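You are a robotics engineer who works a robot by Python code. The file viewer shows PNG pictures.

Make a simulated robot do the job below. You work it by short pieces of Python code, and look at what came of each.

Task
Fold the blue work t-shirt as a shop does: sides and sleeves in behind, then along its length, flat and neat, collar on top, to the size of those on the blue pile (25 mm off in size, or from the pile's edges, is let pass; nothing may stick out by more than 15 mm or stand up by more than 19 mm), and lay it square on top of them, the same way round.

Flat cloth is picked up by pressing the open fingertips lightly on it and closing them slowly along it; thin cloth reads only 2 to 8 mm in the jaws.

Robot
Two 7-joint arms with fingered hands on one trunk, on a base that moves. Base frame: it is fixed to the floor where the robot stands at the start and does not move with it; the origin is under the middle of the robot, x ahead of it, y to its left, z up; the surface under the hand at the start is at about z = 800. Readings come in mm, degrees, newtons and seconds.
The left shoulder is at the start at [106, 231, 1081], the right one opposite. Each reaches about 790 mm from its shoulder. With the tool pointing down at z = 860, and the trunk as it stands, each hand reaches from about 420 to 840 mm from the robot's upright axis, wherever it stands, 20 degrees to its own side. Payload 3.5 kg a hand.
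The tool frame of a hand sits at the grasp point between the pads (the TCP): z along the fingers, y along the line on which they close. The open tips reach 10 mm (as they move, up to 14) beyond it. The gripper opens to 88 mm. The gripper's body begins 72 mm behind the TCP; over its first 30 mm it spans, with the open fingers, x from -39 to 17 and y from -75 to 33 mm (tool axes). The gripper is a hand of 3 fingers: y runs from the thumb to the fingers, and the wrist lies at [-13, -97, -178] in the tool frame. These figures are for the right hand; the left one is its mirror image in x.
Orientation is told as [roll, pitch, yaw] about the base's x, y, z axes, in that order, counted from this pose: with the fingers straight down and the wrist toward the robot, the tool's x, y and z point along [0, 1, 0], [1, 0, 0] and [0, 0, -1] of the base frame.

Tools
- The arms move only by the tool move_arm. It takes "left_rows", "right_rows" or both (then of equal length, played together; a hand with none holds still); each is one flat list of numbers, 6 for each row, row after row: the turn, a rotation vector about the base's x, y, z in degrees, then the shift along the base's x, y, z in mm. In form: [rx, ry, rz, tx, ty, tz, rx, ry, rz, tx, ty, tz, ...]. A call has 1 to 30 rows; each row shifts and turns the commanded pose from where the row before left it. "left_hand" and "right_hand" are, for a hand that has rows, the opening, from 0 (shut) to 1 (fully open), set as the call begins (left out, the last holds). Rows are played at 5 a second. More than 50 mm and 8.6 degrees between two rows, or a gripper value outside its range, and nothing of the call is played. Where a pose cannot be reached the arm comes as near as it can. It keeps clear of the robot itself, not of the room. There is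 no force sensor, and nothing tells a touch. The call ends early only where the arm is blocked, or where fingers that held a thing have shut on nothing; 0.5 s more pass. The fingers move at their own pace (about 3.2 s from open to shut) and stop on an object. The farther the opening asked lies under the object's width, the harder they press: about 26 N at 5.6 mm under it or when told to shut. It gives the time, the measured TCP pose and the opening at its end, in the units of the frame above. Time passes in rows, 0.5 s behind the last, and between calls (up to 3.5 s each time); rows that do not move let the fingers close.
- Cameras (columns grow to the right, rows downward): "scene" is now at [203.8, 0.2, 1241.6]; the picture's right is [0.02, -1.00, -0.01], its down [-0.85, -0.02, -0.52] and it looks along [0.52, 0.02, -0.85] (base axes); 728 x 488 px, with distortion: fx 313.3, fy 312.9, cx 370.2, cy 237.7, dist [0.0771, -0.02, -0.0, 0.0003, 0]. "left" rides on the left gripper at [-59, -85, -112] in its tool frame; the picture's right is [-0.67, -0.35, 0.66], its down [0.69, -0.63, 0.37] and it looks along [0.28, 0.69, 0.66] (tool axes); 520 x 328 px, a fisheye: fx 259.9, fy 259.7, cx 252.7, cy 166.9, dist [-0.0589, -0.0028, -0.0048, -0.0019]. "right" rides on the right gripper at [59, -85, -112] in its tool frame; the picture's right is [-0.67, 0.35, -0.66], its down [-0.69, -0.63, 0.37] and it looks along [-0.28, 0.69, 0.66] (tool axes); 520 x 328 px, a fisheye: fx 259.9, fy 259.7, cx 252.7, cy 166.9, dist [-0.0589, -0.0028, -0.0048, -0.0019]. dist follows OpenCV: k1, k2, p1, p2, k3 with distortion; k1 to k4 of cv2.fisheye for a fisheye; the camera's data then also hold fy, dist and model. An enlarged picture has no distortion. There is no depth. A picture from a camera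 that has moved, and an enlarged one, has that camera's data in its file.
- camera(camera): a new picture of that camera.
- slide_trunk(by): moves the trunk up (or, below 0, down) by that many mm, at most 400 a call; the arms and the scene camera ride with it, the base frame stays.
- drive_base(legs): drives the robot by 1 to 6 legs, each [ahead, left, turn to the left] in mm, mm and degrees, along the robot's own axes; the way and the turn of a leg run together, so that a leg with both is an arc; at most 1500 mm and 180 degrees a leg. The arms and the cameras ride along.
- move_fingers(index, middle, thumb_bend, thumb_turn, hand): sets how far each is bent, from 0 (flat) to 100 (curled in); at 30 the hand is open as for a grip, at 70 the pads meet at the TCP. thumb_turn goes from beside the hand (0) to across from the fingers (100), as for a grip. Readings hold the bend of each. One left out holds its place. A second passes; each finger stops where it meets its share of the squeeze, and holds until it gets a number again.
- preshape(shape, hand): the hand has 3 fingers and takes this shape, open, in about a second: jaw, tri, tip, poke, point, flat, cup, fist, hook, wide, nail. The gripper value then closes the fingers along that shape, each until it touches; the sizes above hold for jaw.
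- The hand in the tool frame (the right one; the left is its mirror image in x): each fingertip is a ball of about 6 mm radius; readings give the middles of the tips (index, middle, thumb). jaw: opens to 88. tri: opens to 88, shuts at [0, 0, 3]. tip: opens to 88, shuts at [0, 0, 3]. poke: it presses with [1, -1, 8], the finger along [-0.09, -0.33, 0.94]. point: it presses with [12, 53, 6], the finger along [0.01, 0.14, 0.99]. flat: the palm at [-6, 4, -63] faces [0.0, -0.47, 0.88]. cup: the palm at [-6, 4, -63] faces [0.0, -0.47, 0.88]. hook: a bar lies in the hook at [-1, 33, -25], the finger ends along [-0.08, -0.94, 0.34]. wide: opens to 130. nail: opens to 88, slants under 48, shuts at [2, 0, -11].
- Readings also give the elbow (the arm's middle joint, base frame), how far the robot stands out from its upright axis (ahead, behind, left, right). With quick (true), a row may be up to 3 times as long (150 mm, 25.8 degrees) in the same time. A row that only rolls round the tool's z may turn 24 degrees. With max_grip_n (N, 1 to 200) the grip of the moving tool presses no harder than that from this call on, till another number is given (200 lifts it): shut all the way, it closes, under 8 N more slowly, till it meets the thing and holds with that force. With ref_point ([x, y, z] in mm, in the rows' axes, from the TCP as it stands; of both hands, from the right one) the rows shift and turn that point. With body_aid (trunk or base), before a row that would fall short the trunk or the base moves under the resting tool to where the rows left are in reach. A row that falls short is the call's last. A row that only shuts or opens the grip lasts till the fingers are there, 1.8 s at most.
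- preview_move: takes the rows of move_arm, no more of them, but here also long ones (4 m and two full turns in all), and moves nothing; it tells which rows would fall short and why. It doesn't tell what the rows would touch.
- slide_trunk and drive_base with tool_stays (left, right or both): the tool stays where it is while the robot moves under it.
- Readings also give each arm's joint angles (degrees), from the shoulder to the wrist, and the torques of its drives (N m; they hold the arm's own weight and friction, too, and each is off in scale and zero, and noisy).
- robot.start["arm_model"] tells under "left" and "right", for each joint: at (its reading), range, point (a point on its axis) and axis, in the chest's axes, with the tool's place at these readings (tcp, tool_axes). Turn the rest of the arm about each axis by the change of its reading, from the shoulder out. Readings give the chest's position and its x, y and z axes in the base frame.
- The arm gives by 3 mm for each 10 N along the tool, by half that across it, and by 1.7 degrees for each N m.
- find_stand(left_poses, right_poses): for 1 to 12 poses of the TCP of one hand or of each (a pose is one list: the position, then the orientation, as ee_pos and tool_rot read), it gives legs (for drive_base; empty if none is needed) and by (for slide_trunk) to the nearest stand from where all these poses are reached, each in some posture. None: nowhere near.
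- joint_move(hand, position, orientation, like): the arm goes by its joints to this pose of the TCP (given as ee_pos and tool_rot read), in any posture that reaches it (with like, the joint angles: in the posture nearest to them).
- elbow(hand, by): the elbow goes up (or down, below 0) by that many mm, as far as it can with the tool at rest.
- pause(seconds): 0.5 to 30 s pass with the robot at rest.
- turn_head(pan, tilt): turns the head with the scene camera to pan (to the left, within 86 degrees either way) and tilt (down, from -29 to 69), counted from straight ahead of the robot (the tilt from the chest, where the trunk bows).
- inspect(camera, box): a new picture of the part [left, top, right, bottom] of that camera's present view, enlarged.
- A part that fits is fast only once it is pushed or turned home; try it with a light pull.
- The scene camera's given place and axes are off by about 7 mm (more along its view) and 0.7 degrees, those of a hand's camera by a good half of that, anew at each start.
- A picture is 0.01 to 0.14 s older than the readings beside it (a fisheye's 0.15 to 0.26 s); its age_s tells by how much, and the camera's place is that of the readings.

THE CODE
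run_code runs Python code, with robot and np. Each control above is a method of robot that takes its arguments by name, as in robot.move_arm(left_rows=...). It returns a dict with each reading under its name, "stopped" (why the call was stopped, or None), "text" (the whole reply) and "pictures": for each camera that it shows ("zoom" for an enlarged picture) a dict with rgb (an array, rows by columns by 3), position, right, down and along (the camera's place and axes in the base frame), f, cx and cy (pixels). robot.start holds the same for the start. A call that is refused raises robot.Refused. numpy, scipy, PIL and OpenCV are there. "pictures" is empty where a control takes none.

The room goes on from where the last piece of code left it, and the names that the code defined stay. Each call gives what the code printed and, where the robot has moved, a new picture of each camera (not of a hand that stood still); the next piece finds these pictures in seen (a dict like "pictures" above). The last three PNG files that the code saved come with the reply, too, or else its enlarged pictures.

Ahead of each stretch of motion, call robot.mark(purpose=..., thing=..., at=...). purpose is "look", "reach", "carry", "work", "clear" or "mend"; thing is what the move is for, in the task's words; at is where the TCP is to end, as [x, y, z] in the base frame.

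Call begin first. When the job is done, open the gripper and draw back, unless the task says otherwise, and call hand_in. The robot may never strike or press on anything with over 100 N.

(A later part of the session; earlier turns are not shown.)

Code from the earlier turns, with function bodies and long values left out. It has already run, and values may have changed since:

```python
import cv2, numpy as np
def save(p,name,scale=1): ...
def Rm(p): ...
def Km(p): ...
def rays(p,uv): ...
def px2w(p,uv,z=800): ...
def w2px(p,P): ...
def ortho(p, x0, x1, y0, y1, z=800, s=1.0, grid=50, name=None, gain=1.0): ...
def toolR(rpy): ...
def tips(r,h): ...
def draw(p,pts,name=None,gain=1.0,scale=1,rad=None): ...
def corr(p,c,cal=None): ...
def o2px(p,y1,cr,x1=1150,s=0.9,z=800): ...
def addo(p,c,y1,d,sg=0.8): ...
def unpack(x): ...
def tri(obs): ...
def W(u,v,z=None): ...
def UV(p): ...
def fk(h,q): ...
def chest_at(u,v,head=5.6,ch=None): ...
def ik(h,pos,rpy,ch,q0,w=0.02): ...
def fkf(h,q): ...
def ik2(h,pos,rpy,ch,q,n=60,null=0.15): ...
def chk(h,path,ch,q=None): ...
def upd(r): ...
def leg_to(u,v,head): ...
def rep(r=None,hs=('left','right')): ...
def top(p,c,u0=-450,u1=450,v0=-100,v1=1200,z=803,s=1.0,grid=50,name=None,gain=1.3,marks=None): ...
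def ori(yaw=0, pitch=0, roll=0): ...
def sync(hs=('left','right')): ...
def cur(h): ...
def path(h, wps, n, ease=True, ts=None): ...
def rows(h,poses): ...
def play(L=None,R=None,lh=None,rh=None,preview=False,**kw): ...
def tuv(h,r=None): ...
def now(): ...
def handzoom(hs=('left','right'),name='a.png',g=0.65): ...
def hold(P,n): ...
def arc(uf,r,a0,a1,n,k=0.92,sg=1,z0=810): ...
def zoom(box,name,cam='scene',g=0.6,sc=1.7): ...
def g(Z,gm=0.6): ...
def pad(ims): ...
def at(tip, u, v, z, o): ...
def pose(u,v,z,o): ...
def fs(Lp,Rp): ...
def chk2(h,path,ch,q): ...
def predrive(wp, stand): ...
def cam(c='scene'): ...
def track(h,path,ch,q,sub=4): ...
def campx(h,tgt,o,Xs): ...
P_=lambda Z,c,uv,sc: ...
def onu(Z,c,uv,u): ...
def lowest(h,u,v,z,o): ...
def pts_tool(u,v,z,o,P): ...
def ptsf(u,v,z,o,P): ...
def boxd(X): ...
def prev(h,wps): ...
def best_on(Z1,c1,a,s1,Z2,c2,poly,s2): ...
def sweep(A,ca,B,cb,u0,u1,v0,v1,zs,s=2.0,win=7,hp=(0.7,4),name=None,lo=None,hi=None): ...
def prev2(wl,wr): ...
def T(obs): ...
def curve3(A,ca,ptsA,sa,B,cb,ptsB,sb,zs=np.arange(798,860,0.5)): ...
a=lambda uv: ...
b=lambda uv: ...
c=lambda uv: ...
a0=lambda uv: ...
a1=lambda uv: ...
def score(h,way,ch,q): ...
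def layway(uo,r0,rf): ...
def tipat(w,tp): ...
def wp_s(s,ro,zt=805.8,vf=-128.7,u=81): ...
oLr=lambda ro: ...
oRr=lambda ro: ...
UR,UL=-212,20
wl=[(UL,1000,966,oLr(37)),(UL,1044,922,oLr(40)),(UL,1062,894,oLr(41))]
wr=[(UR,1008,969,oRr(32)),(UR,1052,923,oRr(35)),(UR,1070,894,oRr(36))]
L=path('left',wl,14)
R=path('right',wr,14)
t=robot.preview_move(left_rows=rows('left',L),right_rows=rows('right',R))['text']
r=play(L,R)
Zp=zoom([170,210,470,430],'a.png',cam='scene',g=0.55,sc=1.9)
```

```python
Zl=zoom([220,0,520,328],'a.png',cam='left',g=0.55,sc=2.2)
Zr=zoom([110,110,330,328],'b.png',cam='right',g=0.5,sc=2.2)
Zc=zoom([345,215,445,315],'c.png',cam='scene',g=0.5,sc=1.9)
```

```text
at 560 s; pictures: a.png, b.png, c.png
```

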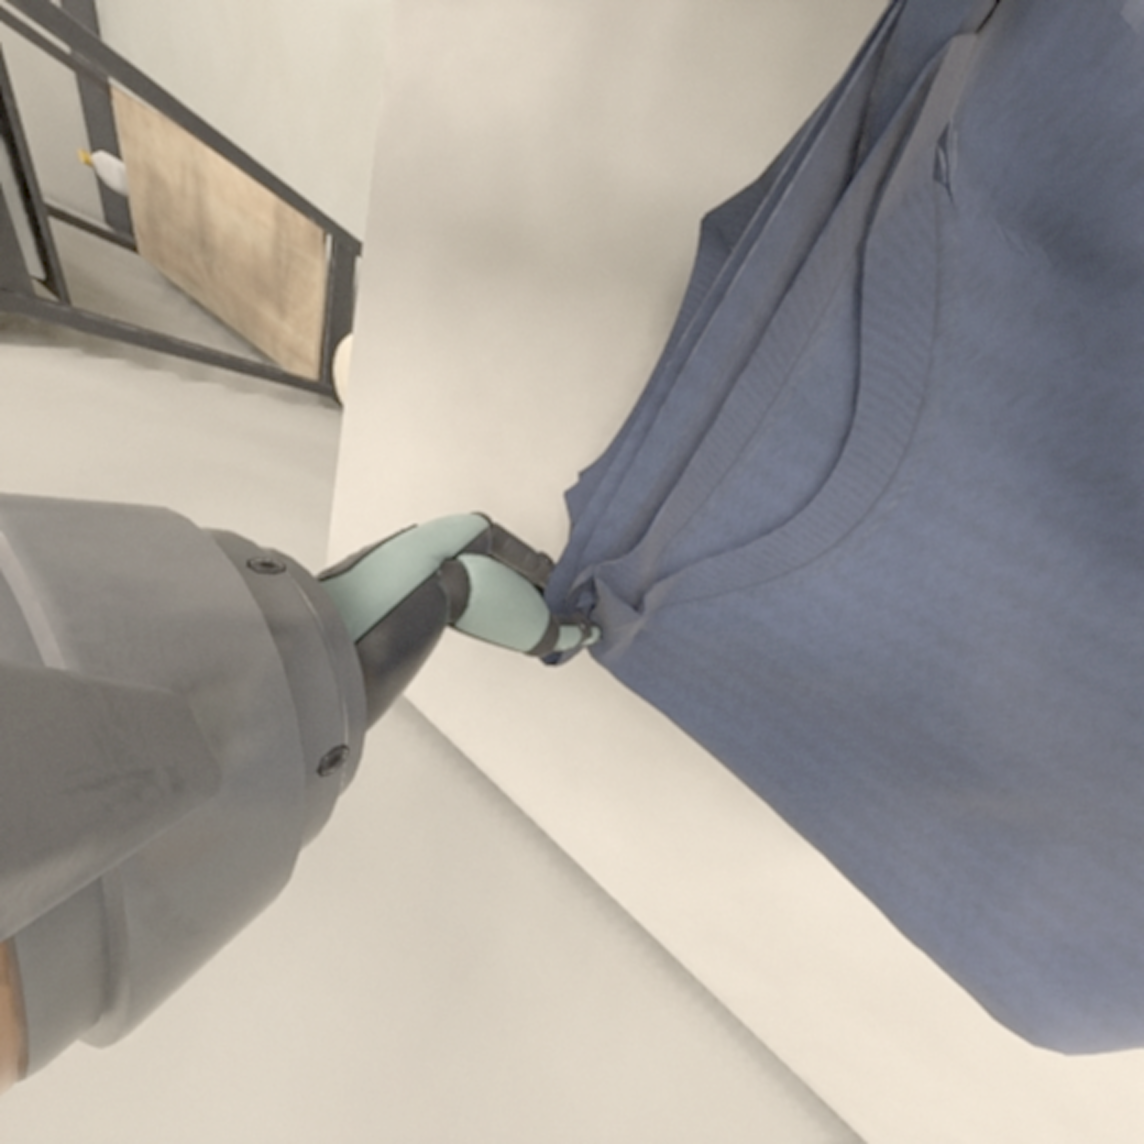

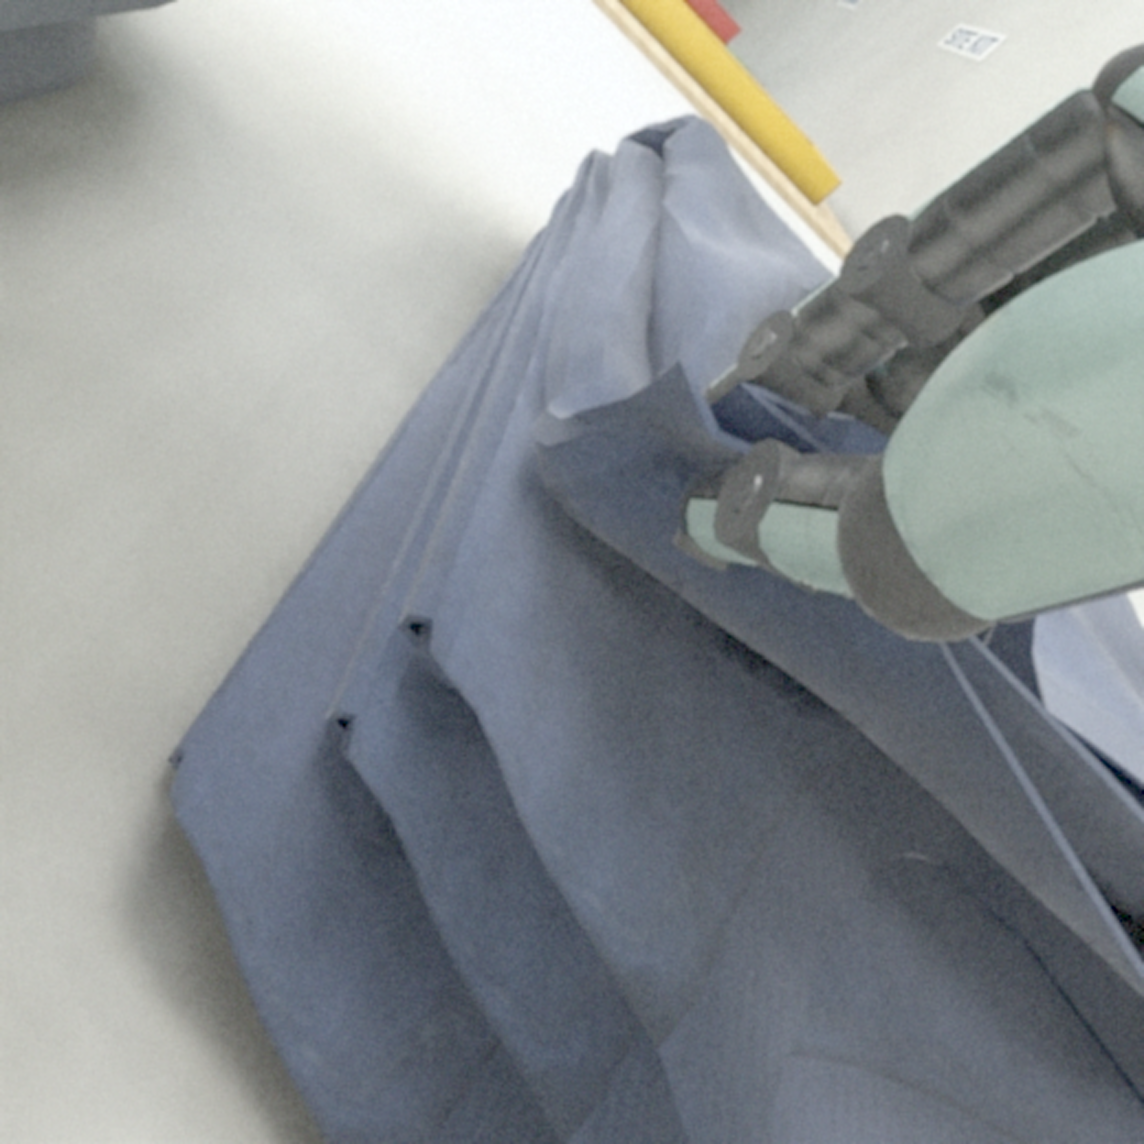

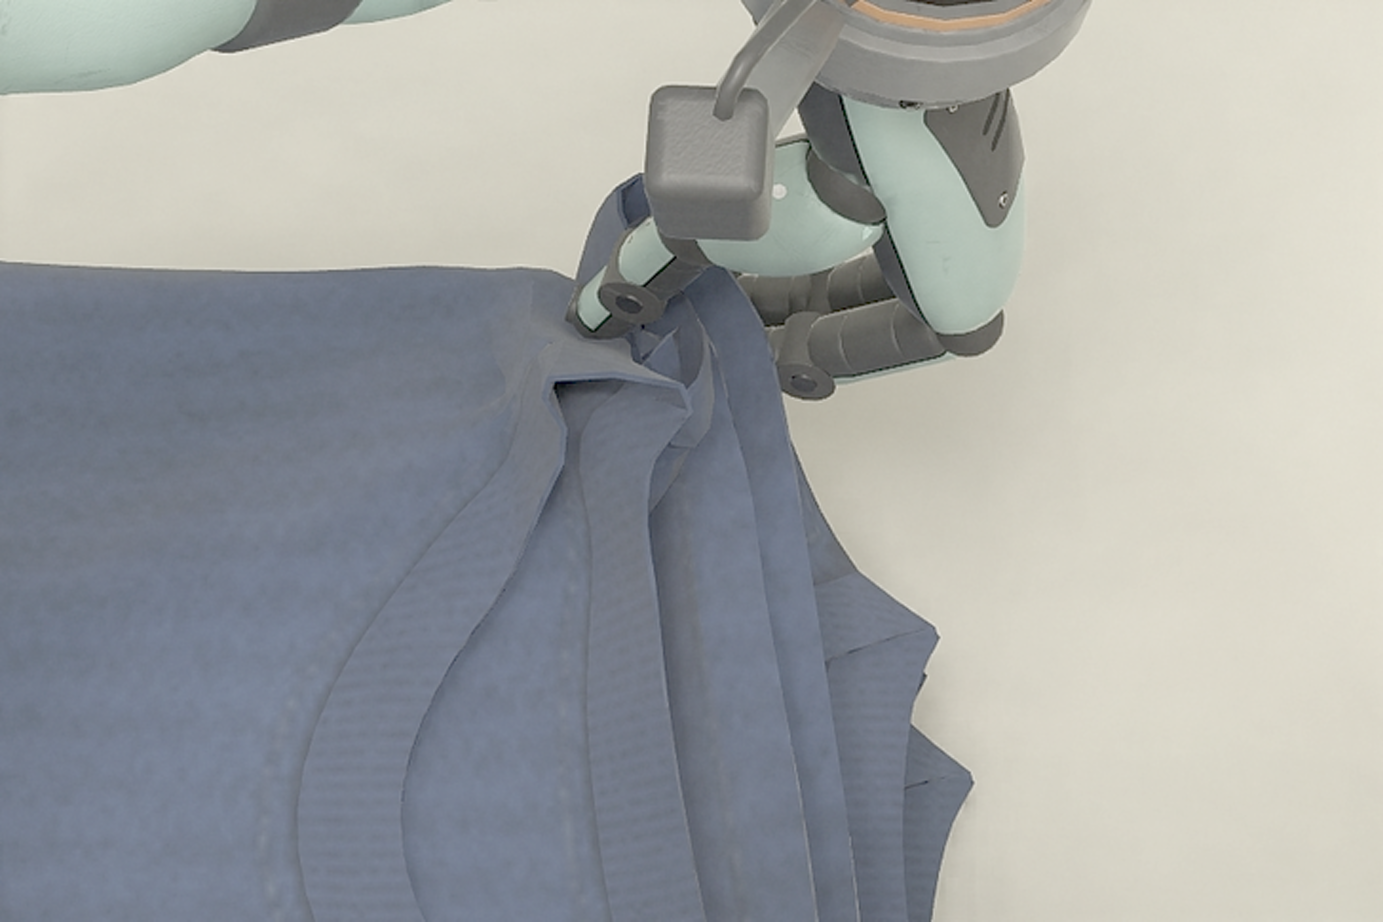

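```python
s_=lambda uv:P_(Zp,'scene',uv,1.9); l_=lambda uv:P_(Zl,'left',uv,2.2); c_=lambda uv:P_(Zc,'scene',uv,1.9); r_=lambda uv:P_(Zr,'right',uv,2.2)
print('near collar pt'); T([s_((1030,548)),l_((975,35))])
print('far collar pt'); T([c_((686,388)),l_((596,578))]); T([c_((555,380)),l_((638,612))])
print('front seam'); curve3(Zp,'scene',[(860,280),(822,380),(835,470),(900,560)],1.9,Zl,'left',[(660,605),(780,580),(870,505),(925,400),(940,250)],2.2,zs=np.arange(860,930,0.5))
print('back edge'); curve3(Zp,'scene',[(988,290),(998,390),(1015,480)],1.9,Zl,'left',[(645,535),(720,400),(820,240),(920,90)],2.2,zs=np.arange(860,930,0.5))
print('hem edge'); curve3(Zp,'scene',[(1055,270),(1070,380),(1080,470)],1.9,Zl,'left',[(575,560),(640,430),(720,280),(830,100)],2.2,zs=np.arange(850,930,0.5))
print('far edge'); curve3(Zp,'scene',[(560,132),(700,145),(850,148)],1.9,Zl,'left',[(595,660),(700,748),(850,882),(960,985),(1040,1045)],2.2,zs=np.arange(850,930,0.5))
ql=corr(Zl,'left')
print('far-left corner',[(z,UV(px2w(ql,[np.array((1050,1048))/2.2],z)[0]).round(0).tolist()) for z in (870,880,890,900)])
print('near-left top'); T([s_((258,715)),r_((668,165))]); T([s_((162,745)),r_((695,118))]); T([s_((180,800)),r_((595,152))])
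Zl5=zoom([330,60,520,328],'c.png',cam='left',g=0.55,sc=2.2)
Zm,Q=sweep(Zp,'scene',Zl5,'left',-200,60,800,1090,np.arange(866,920,1.0),name='a.png',win=8)
```

```text
near collar pt
[-166.6 1069.1] 910.7 [0.9, 0.9]
far collar pt
[ -16.9 1066. ] 919.3 [0.0, 0.0]
[ -13.9 1041.9] 916.6 [1.5, 1.5]
front seam
   [ -26. 1007.] 874.5 e 4.5
   [-75. 992.] 872.0 e 0.1
   [-115.  999.] 870.0 e 0.1
   [-152. 1025.] 869.0 e 0.3
back edge
   [ -42. 1061.] 890.5 e 0.1
   [ -72. 1066.] 860.0 e 0.8
   [-114. 1071.] 860.0 e 0.9
hem edge
   [  -1. 1096.] 850.0 e 2.9
   [ -61. 1099.] 850.0 e 0.5
   [-129. 1092.] 897.5 e 0.1
far edge
   [ 55. 861.] 881.0 e 0.1
   [ 65. 925.] 862.0 e 0.1
   [  54. 1000.] 872.0 e 0.0
far-left corner [(870, [66.0, 723.0]), (880, [58.0, 745.0]), (890, [49.0, 767.0]), (900, [41.0, 789.0])]
near-left top
[-211.6  803.6] 875.5 [1.1, 1.1]
[-221.1  783.5] 893.3 [7.2, 7.2]
[-232.7  775.7] 852.9 [0.9, 0.9]
at 561 s; pictures: c.png, a.png
```

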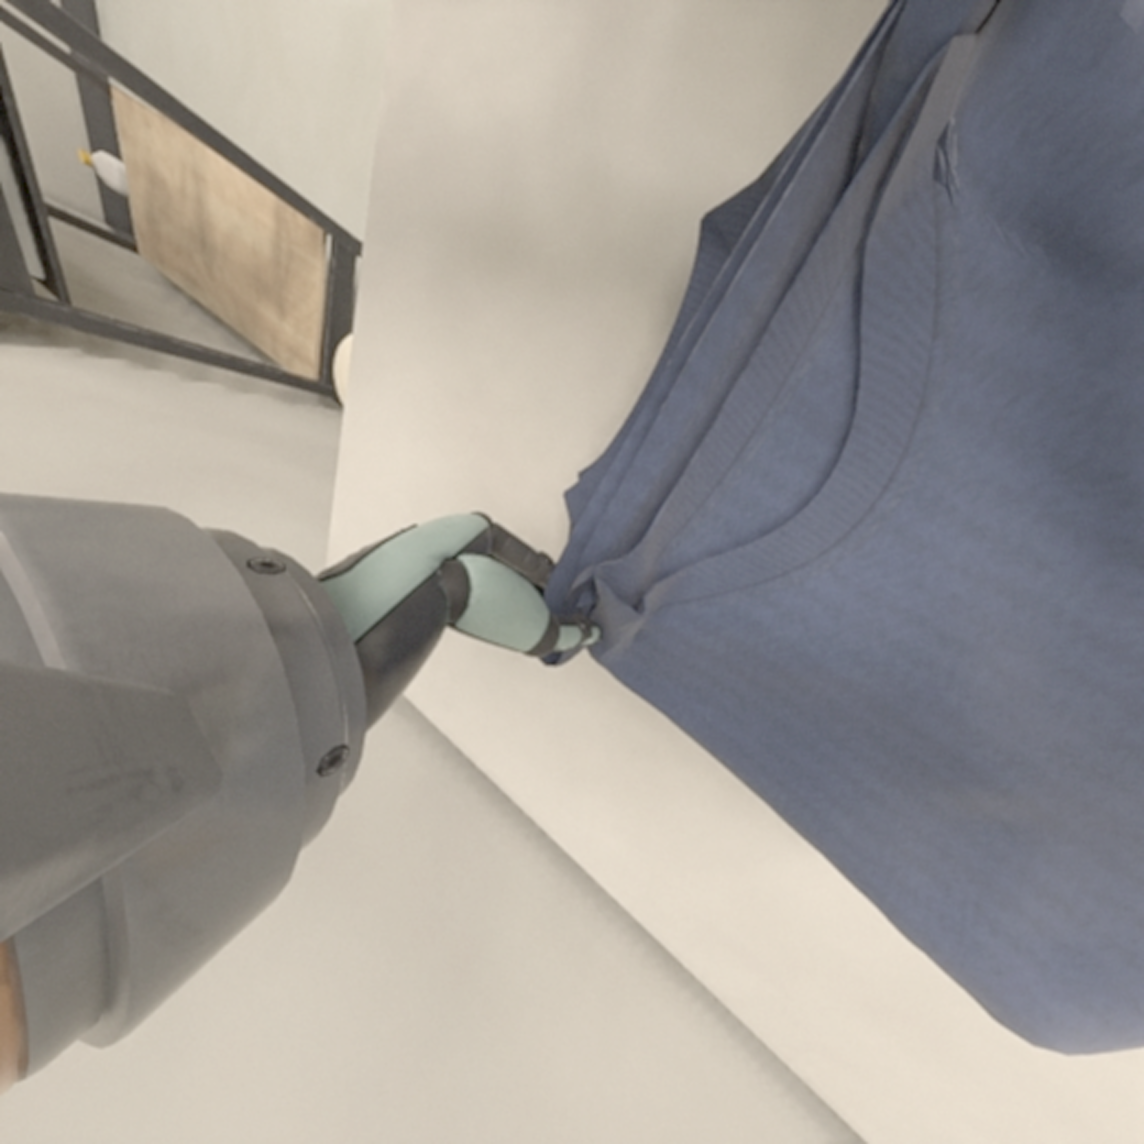

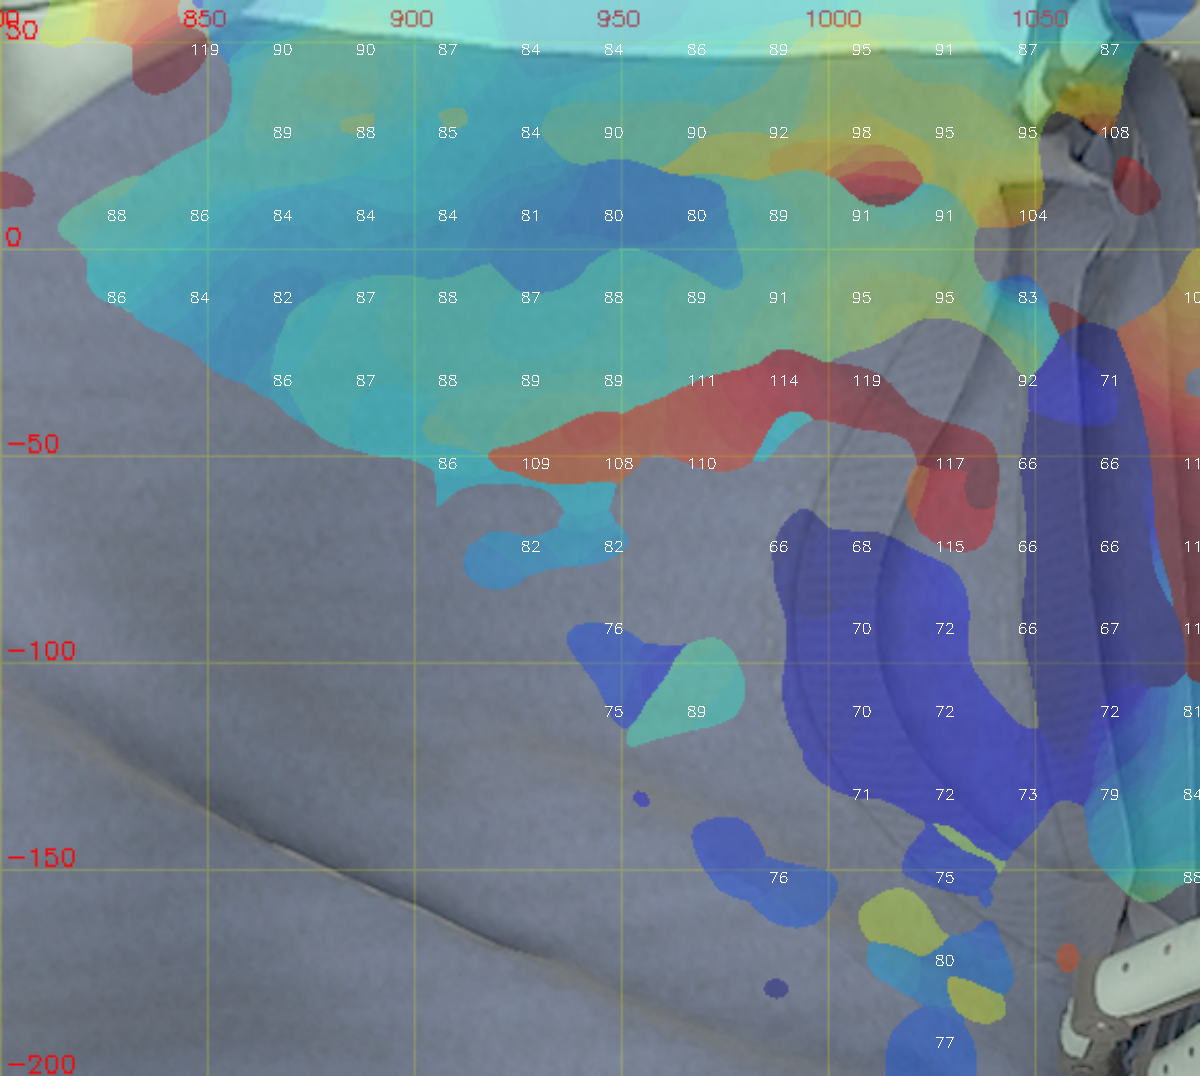

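```python
wl=[(15,1071,891,oLr(43)),(11,1078,886,oLr(46))]
wr=[(-217,1078,891,oRr(39)),(-221,1083,886,oRr(43))]
L=path('left',wl,7); R=path('right',wr,7)
t=robot.preview_move(left_rows=rows('left',L),right_rows=rows('right',R))['text']; print(t[:460])
assert t.startswith('every row')
robot.mark(purpose='carry',thing="blue t-shirt: square it on the blue pile",at=W(*wr[-1][:3]).tolist())
r=play(L,R)
Zp=zoom([170,210,470,430],'a.png',cam='scene',g=0.55,sc=1.9)
top(Zp,'scene',-270,100,720,1180,z=880,s=2.8,grid=25,name='b.png',gain=2);
Zl=zoom([220,0,520,328],'c.png',cam='left',g=0.55,sc=2.2)
```

```text
every row is in reach
left fingertips at the last pose, as now bent (base frame): [[747.0, -1002.0, 879.0], [762.0, -1001.0, 883.0], [750.0, -992.0, 891.0]]
right fingertips at the last pose, as now bent (base frame): [[515.0, -1026.0, 884.0], [531.0, -1023.0, 886.0], [522.0, -1035.0, 877.0]]
t 563.1 stopped None base [-527.5 1017.6] 6.5 chest 1147.8
  left [  10.1 1078.5] 885.9 [14.0, 45.8, -84.4] w 0.0 q [95.5, 1.1, -78.1, 46.2, 105.0, -101.5, -3.0] tq [13.48, 3.9, 4.77, -0.18, 0.12, -0.03, 0.12]
  right [-220.6 1083. ] 886.0 [0.0, -42.8, 95.6] w 0.0 q [80.4, 70.1, -115.8, 126.5, 39.4, 35.3, -2.5] tq [9.09, 5.64, 2.62, 1.77, 0.03, 0.55, 0.04]
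   left meas-cmd [-0.8 -0.6 -0.1] tips [[-4.9, 5.3, 4.1], [10.4, 1.7, 4.8], [-0.8, -11.0, 3.1]]
   right meas-cmd [ 0.4 -0.   0. ] tips [[5.7, 4.0, 4.1], [-10.9, 4.7, 4.3], [0.2, -10.0, 3.1]]
at 563 s; pictures: scene, right, left, a.png, b.png, c.png
```

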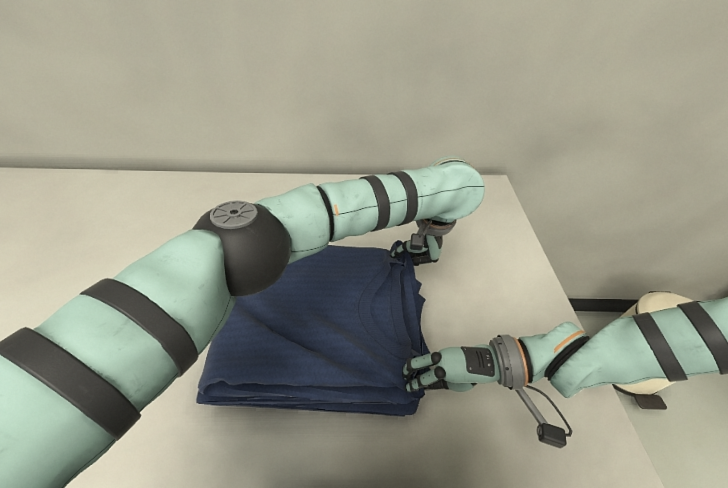

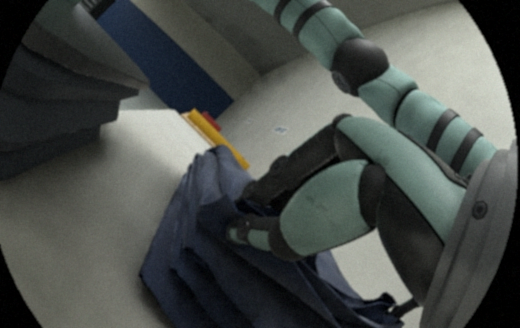

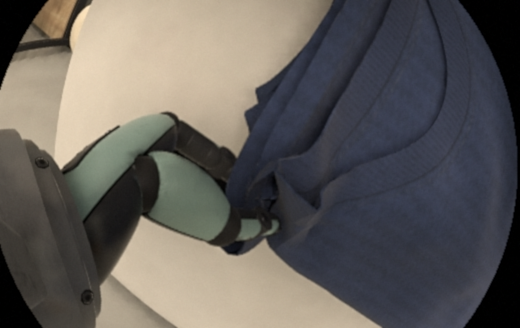

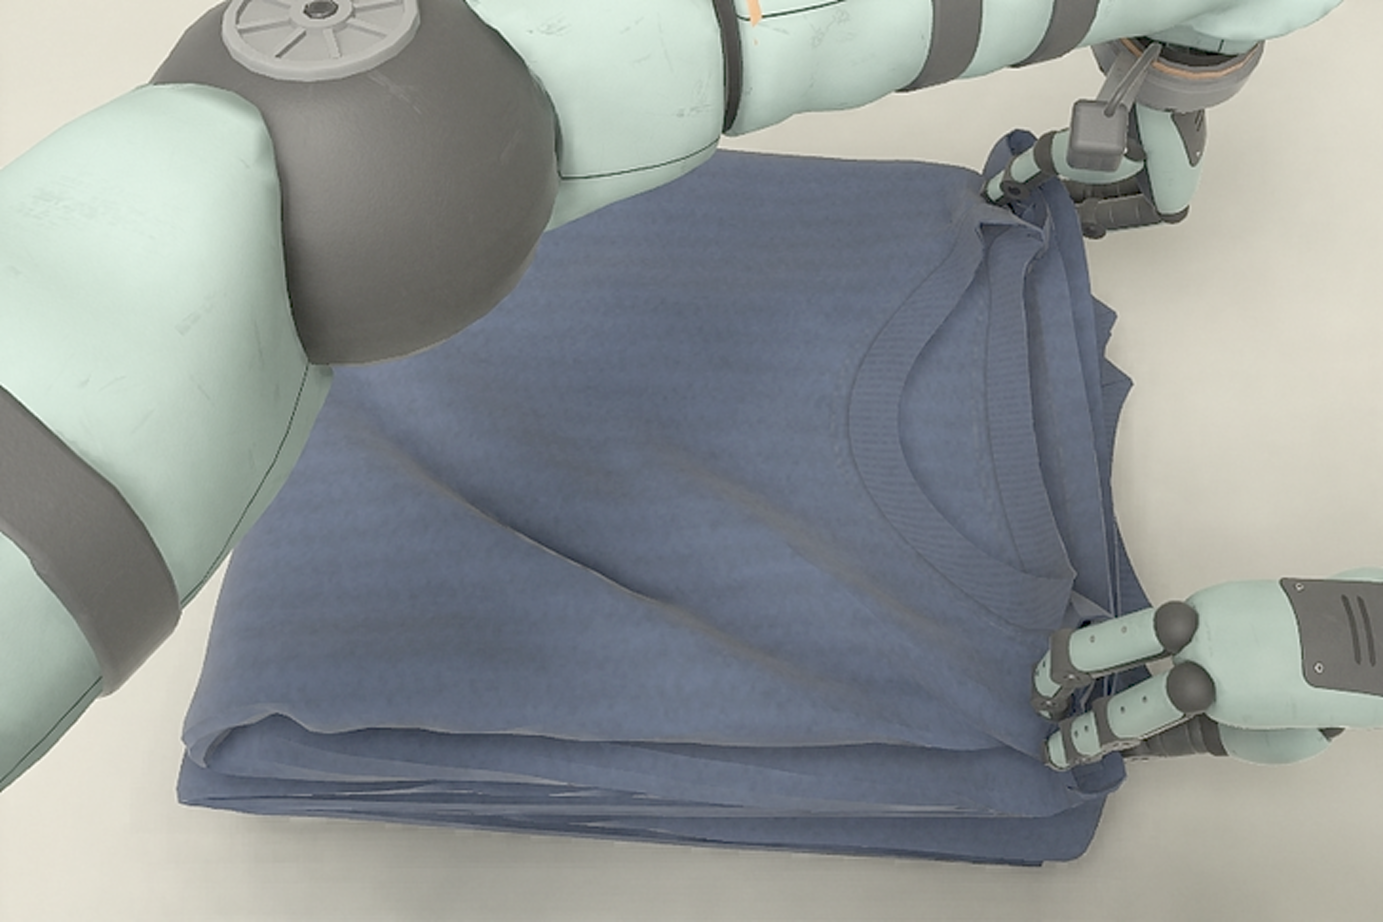

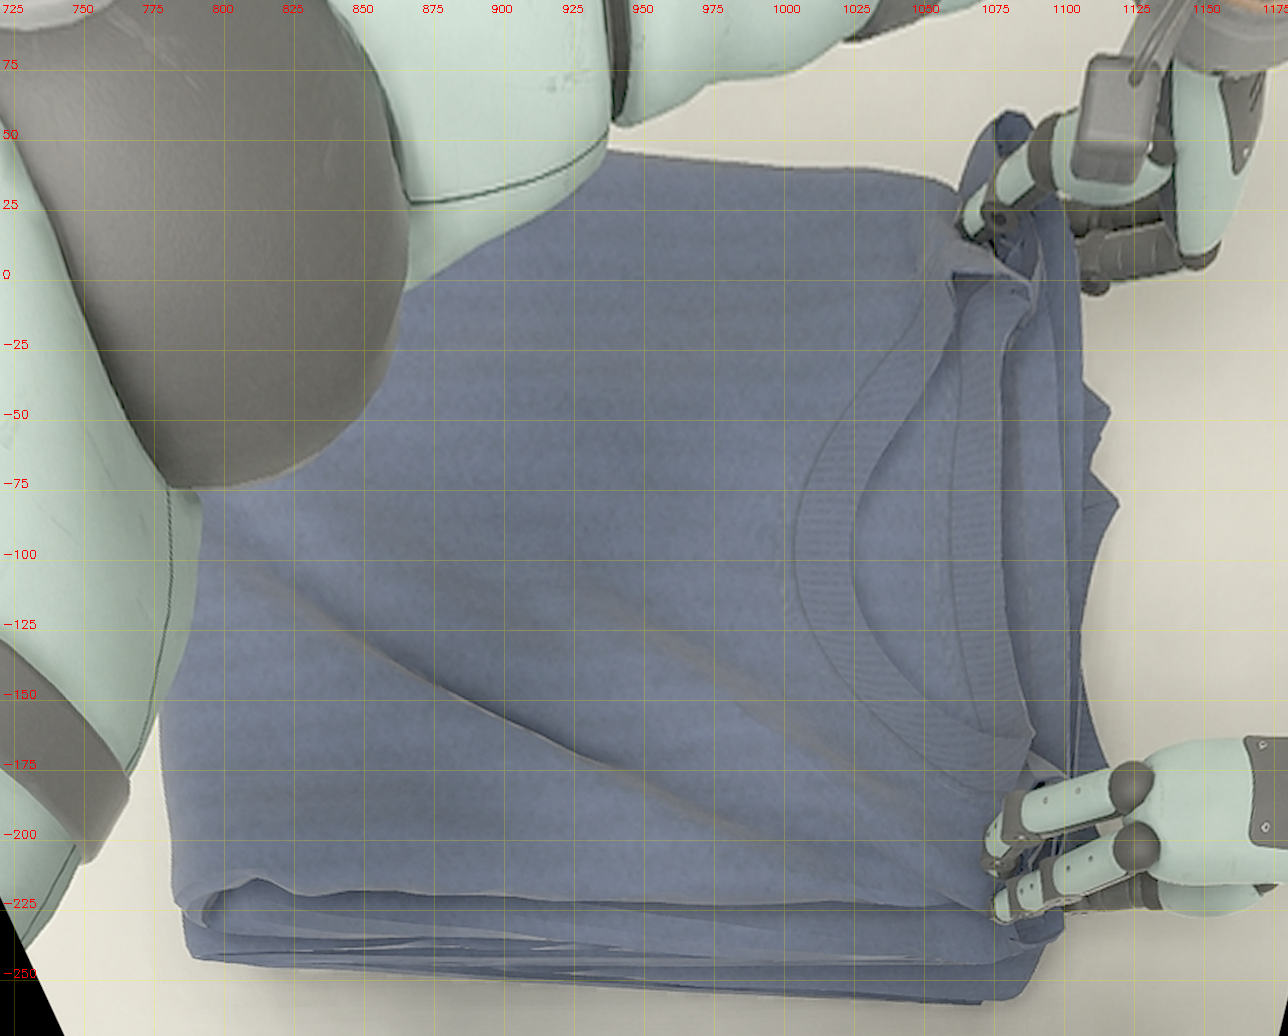

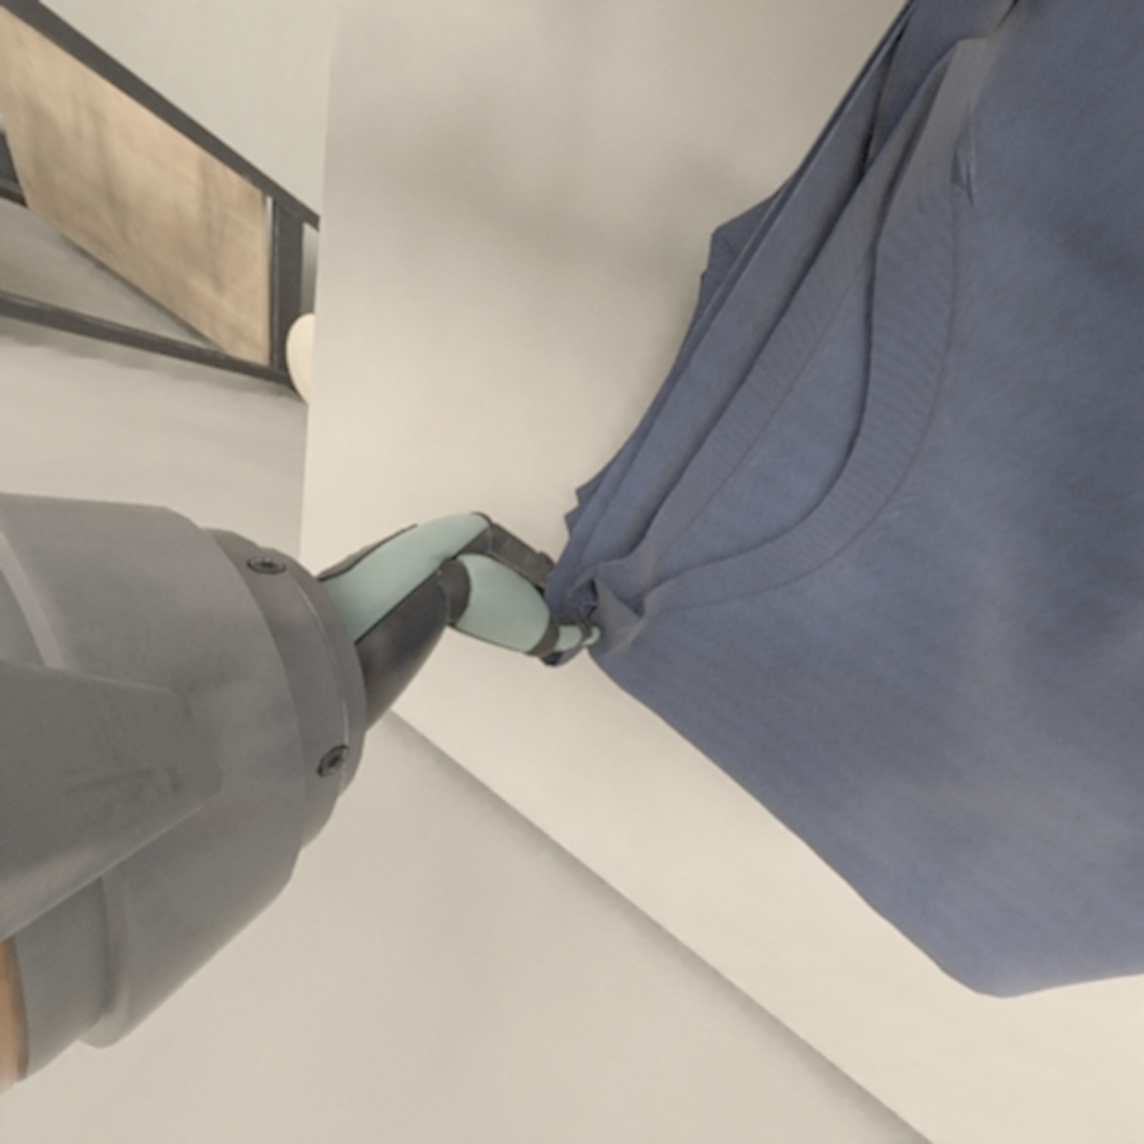

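```python
ql=corr(Zl,'left'); print('far-left corner',[(z,UV(px2w(ql,[np.array((985,993))/2.2],z)[0]).round(0).tolist()) for z in (875,880,885,890)])
wl=[(11,1079,890,oLr(44)),(11,1100,890,oLr(37)),(11,1128,888,oLr(28)),(11,1150,889,oLr(22)),(11,1162,910,oLr(18))]
wr=[(-221,1084,891,oRr(41)),(-221,1105,891,oRr(36)),(-221,1133,889,oRr(30)),(-221,1155,890,oRr(26)),(-221,1168,912,oRr(22))]
ts=[4/16,7/16,10.5/16,13.5/16,1]
L=path('left',wl,16,ease=False,ts=ts); R=path('right',wr,16,ease=False,ts=ts)
t=robot.preview_move(left_rows=rows('left',L),right_rows=rows('right',R))['text']; print(t[:460])
for w in wl: print(tipat(w,np.array([-5,15,3.5])),tipat(w,np.array([0,-16,3])))
for w in wr: print(tipat(w,np.array([-2,15,3.5])),tipat(w,np.array([0,-16,3])))
```

```text
far-left corner [(875, [69.0, 743.0]), (880, [63.0, 755.0]), (885, [58.0, 767.0]), (890, [53.0, 780.0])]
every row is in reach
left fingertips at the last pose, as now bent (base frame): [[756.0, -1089.0, 903.0], [770.0, -1086.0, 908.0], [758.0, -1074.0, 910.0]]
right fingertips at the last pose, as now bent (base frame): [[523.0, -1110.0, 909.0], [539.0, -1108.0, 910.0], [531.0, -1122.0, 905.0]]
[   7.  1086.6  876.3] [  11.7 1065.5  899. ]
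[   7.  1109.2  877.3] [  11.7 1085.5  897.3]
[   7.  1139.1  876.9] [  11.7 1112.5  892.9]
[   7.  1162.2  879.1] [  11.7 1134.1  892.3]
[   7.  1174.8  901. ] [  11.7 1145.9  912.2]
[-219.  1070.4  898.2] [-221.  1094.1  878.2]
[-219.  1090.8  897. ] [-221.  1116.2  879.2]
[-219.  1118.3  893.5] [-221.  1145.4  878.4]
[-219.  1140.   893.4] [-221.  1168.1  880.3]
[-219.  1152.8  914.4] [-221.  1181.7  903.2]
at 563 s; pictures: scene
```

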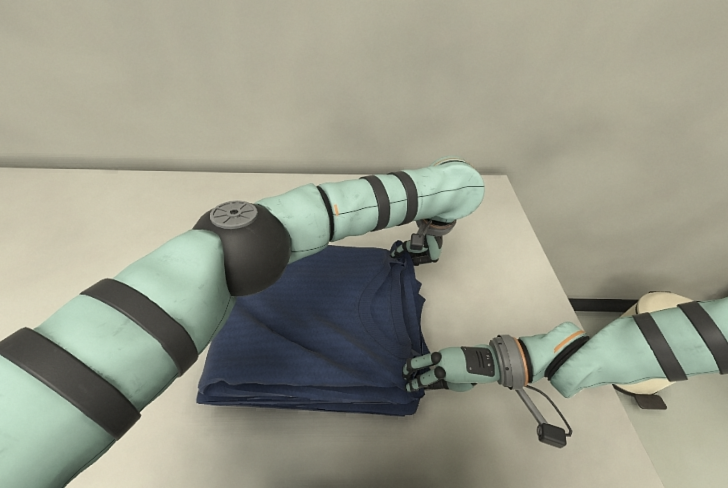

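```python
assert t.startswith('every row')
robot.mark(purpose='clear',thing="blue t-shirt on the pile",at=W(*wr[-1][:3]).tolist())
r=play(L,R,lh=0.23,rh=0.23)
Zp=zoom([170,210,470,430],'a.png',cam='scene',g=0.55,sc=1.9)
Zl=zoom([250,40,520,328],'b.png',cam='left',g=0.55,sc=2.2)
Zr=zoom([130,120,330,328],'c.png',cam='right',g=0.5,sc=2.2)
```

```text
t 566.9 stopped None base [-527.5 1017.6] 6.5 chest 1147.4
  left [  10.7 1162.3] 910.3 [13.7, 18.1, -84.5] w 20.4 q [92.7, 4.0, -67.1, 51.9, 99.2, -80.0, -9.0] tq [13.5, 2.89, 4.98, 0.36, 0.14, 0.29, 0.1]
  right [-220.6 1167.6] 911.7 [-0.3, -21.9, 95.3] w 18.9 q [110.6, 84.5, -138.6, 135.0, 13.7, 23.2, 34.7] tq [7.49, 0.45, 2.71, 0.57, 0.16, 0.55, 0.0]
   left meas-cmd [-0.2 -0.3  0.3] tips [[-5.0, 16.1, 2.6], [9.8, 15.8, 2.7], [-0.6, -17.3, 2.0]]
   right meas-cmd [ 0.4  0.4 -0.3] tips [[5.2, 16.0, 4.6], [-10.2, 16.1, 2.8], [-0.6, -17.2, 3.9]]
at 567 s; pictures: scene, right, left, a.png, b.png, c.png
```

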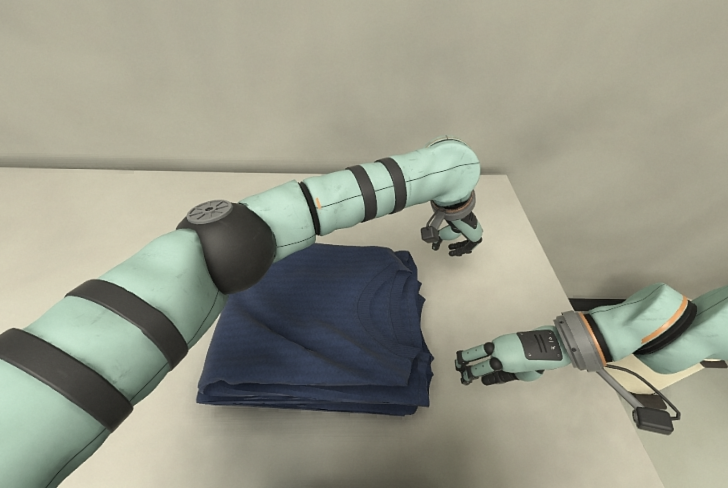

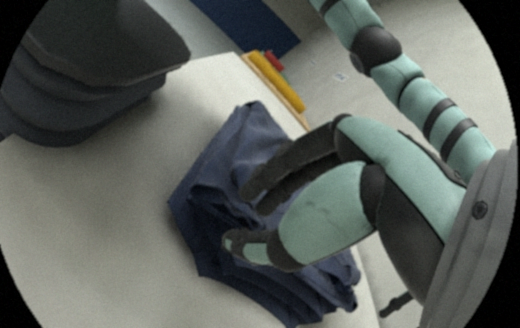

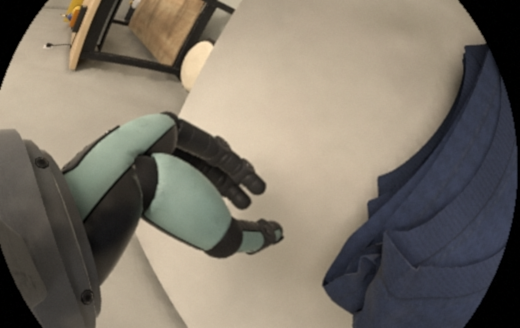

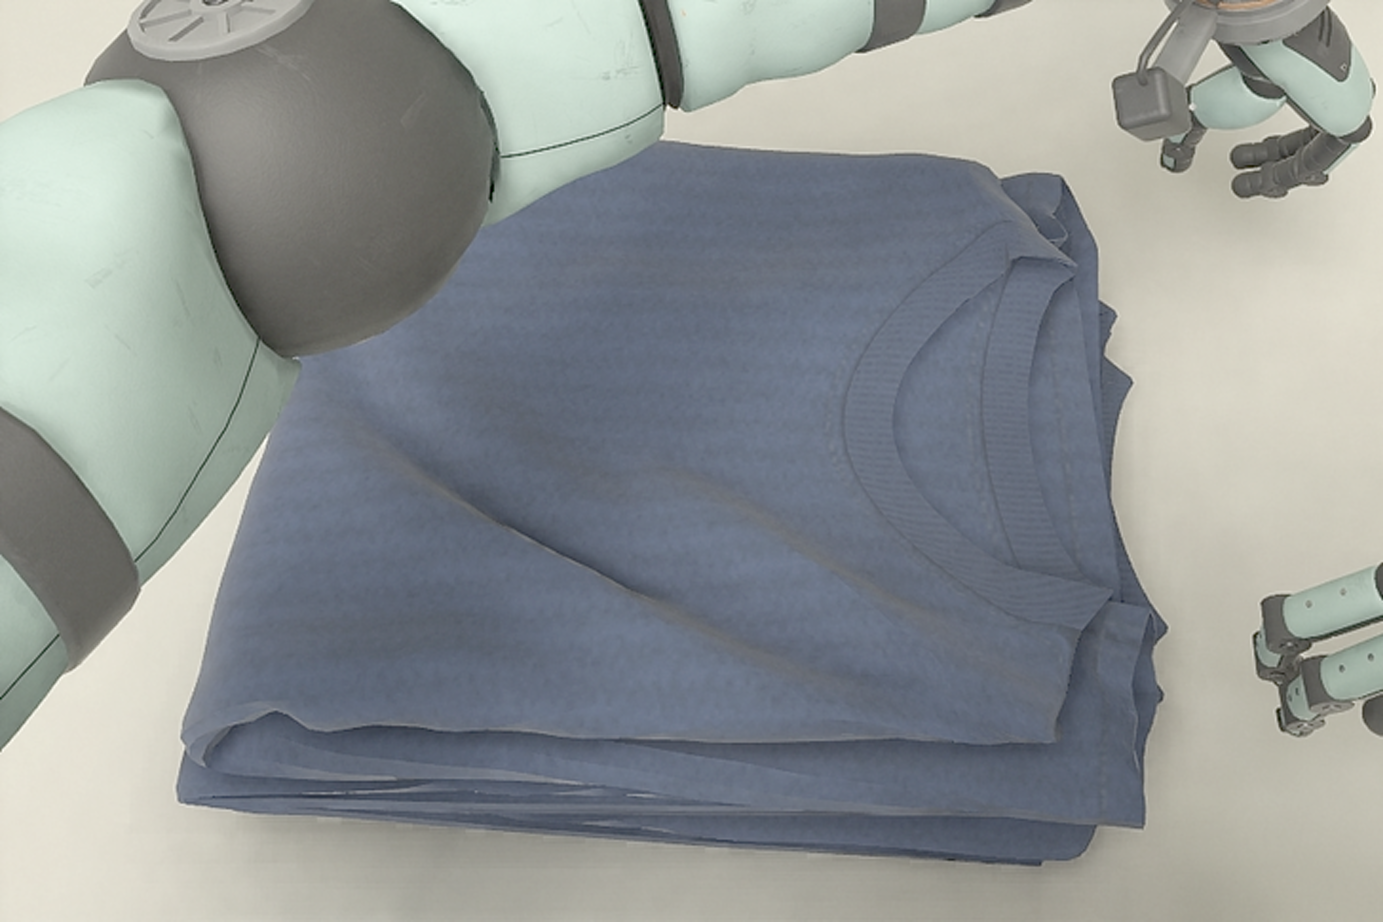

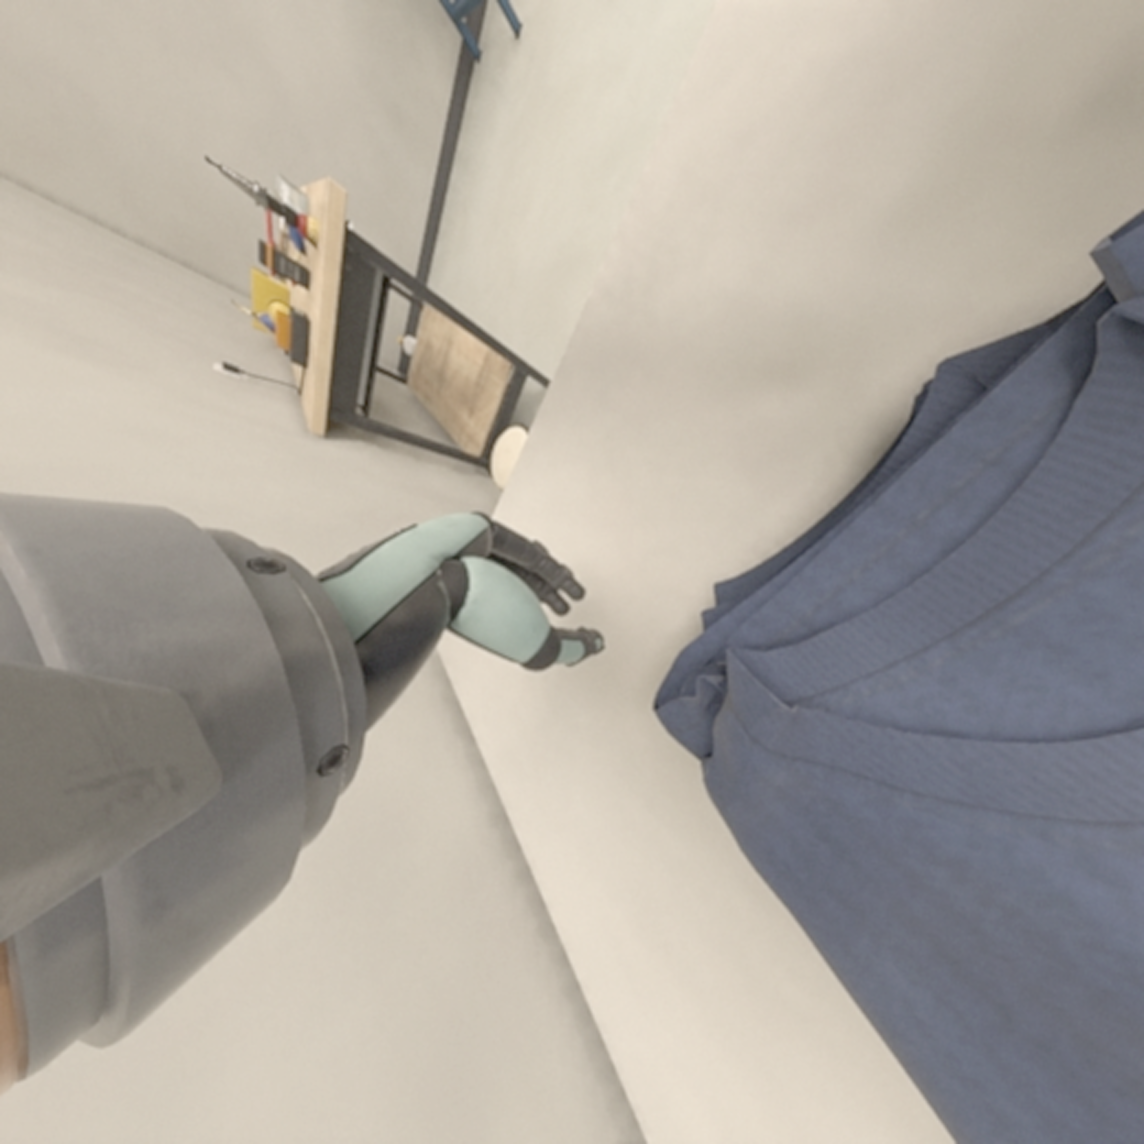

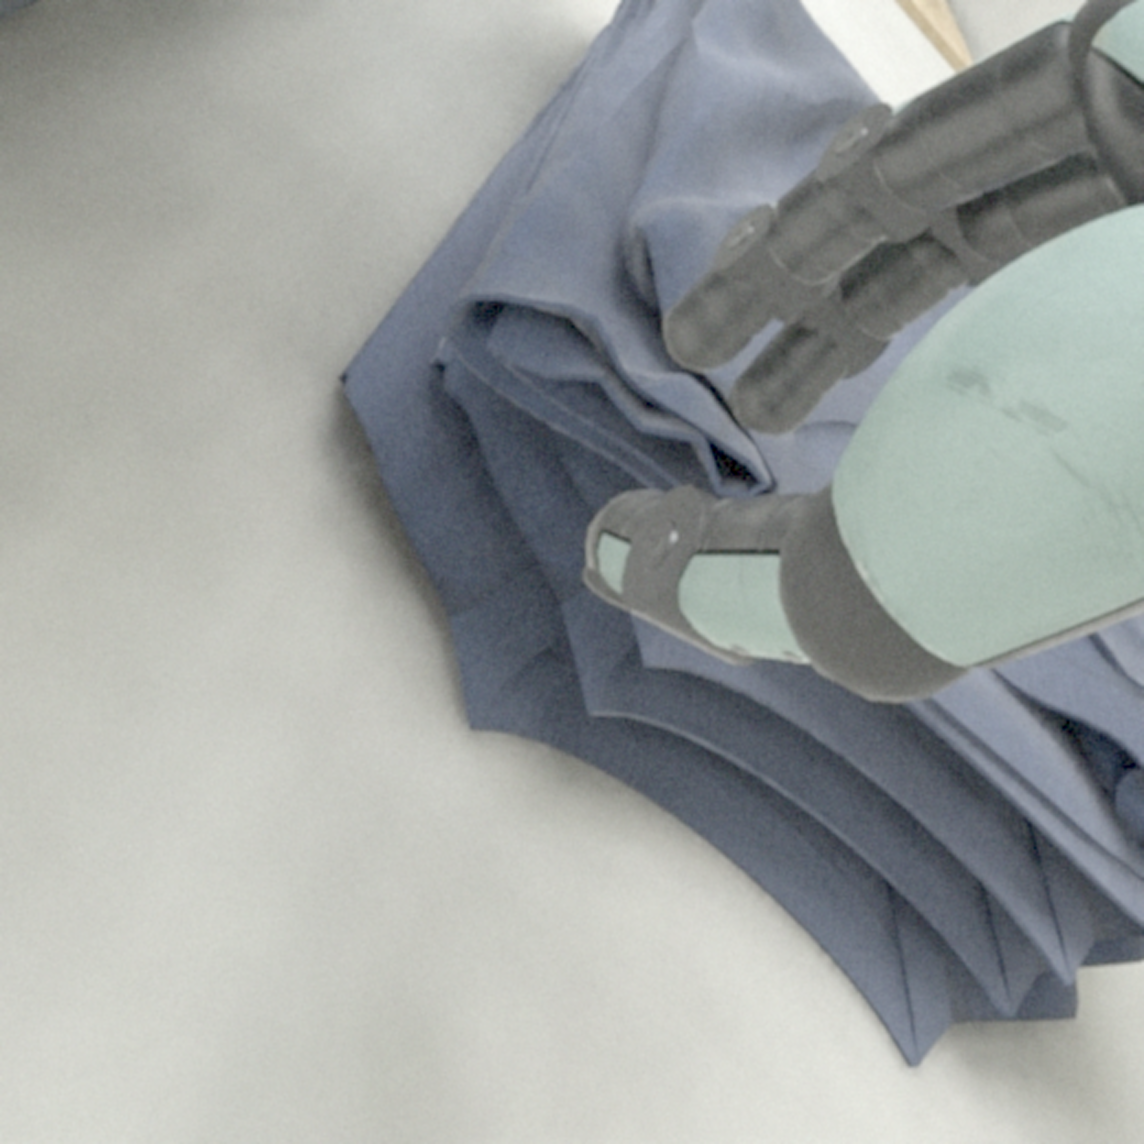

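```python
top(Zp,'scene',-270,100,720,1180,z=878,s=2.8,grid=25,name='a.png',gain=2);
Zc=zoom([345,225,445,305],'b.png',cam='scene',g=0.5,sc=1.9)
Zl2=zoom([310,190,440,328],'c.png',cam='left',g=0.5,sc=2.2)
s_=lambda uv:P_(Zp,'scene',uv,1.9); l_=lambda uv:P_(Zl,'left',uv,2.2); r_=lambda uv:P_(Zr,'right',uv,2.2)
print('far collar pt'); T([s_((1075,266)),l_((728,650))]); T([s_((1012,260)),l_((797,708))])
print('near collar pt'); T([s_((1113,592)),l_((1098,322))])
print('hem far'); T([s_((1060,177)),l_((655,708))])
print('hem near'); T([s_((1143,826)),r_((462,298))])
print('hem seam'); T([s_((1148,608)),r_((770,490)),l_((1093,252))])
print('shoulder near'); T([s_((1053,741)),r_((640,232))])
```

```text
far collar pt
[ -25.4 1101.4] 884.2 [0.9, 0.9]
[ -30.5 1072.7] 894.7 [0.7, 0.7]
near collar pt
[-166.5 1104.5] 873.9 [0.7, 0.7]
hem far
[  43.9 1101.9] 862.2 [0.8, 0.8]
hem near
[-242.2 1107.3] 863.2 [0.4, 0.4]
hem seam
[-175.3 1116.4] 882.6 [2.2, 0.7, 2.2]
shoulder near
[-221.7 1076.7] 884.7 [0.9, 0.9]
at 567 s; pictures: a.png, b.png, c.png
```

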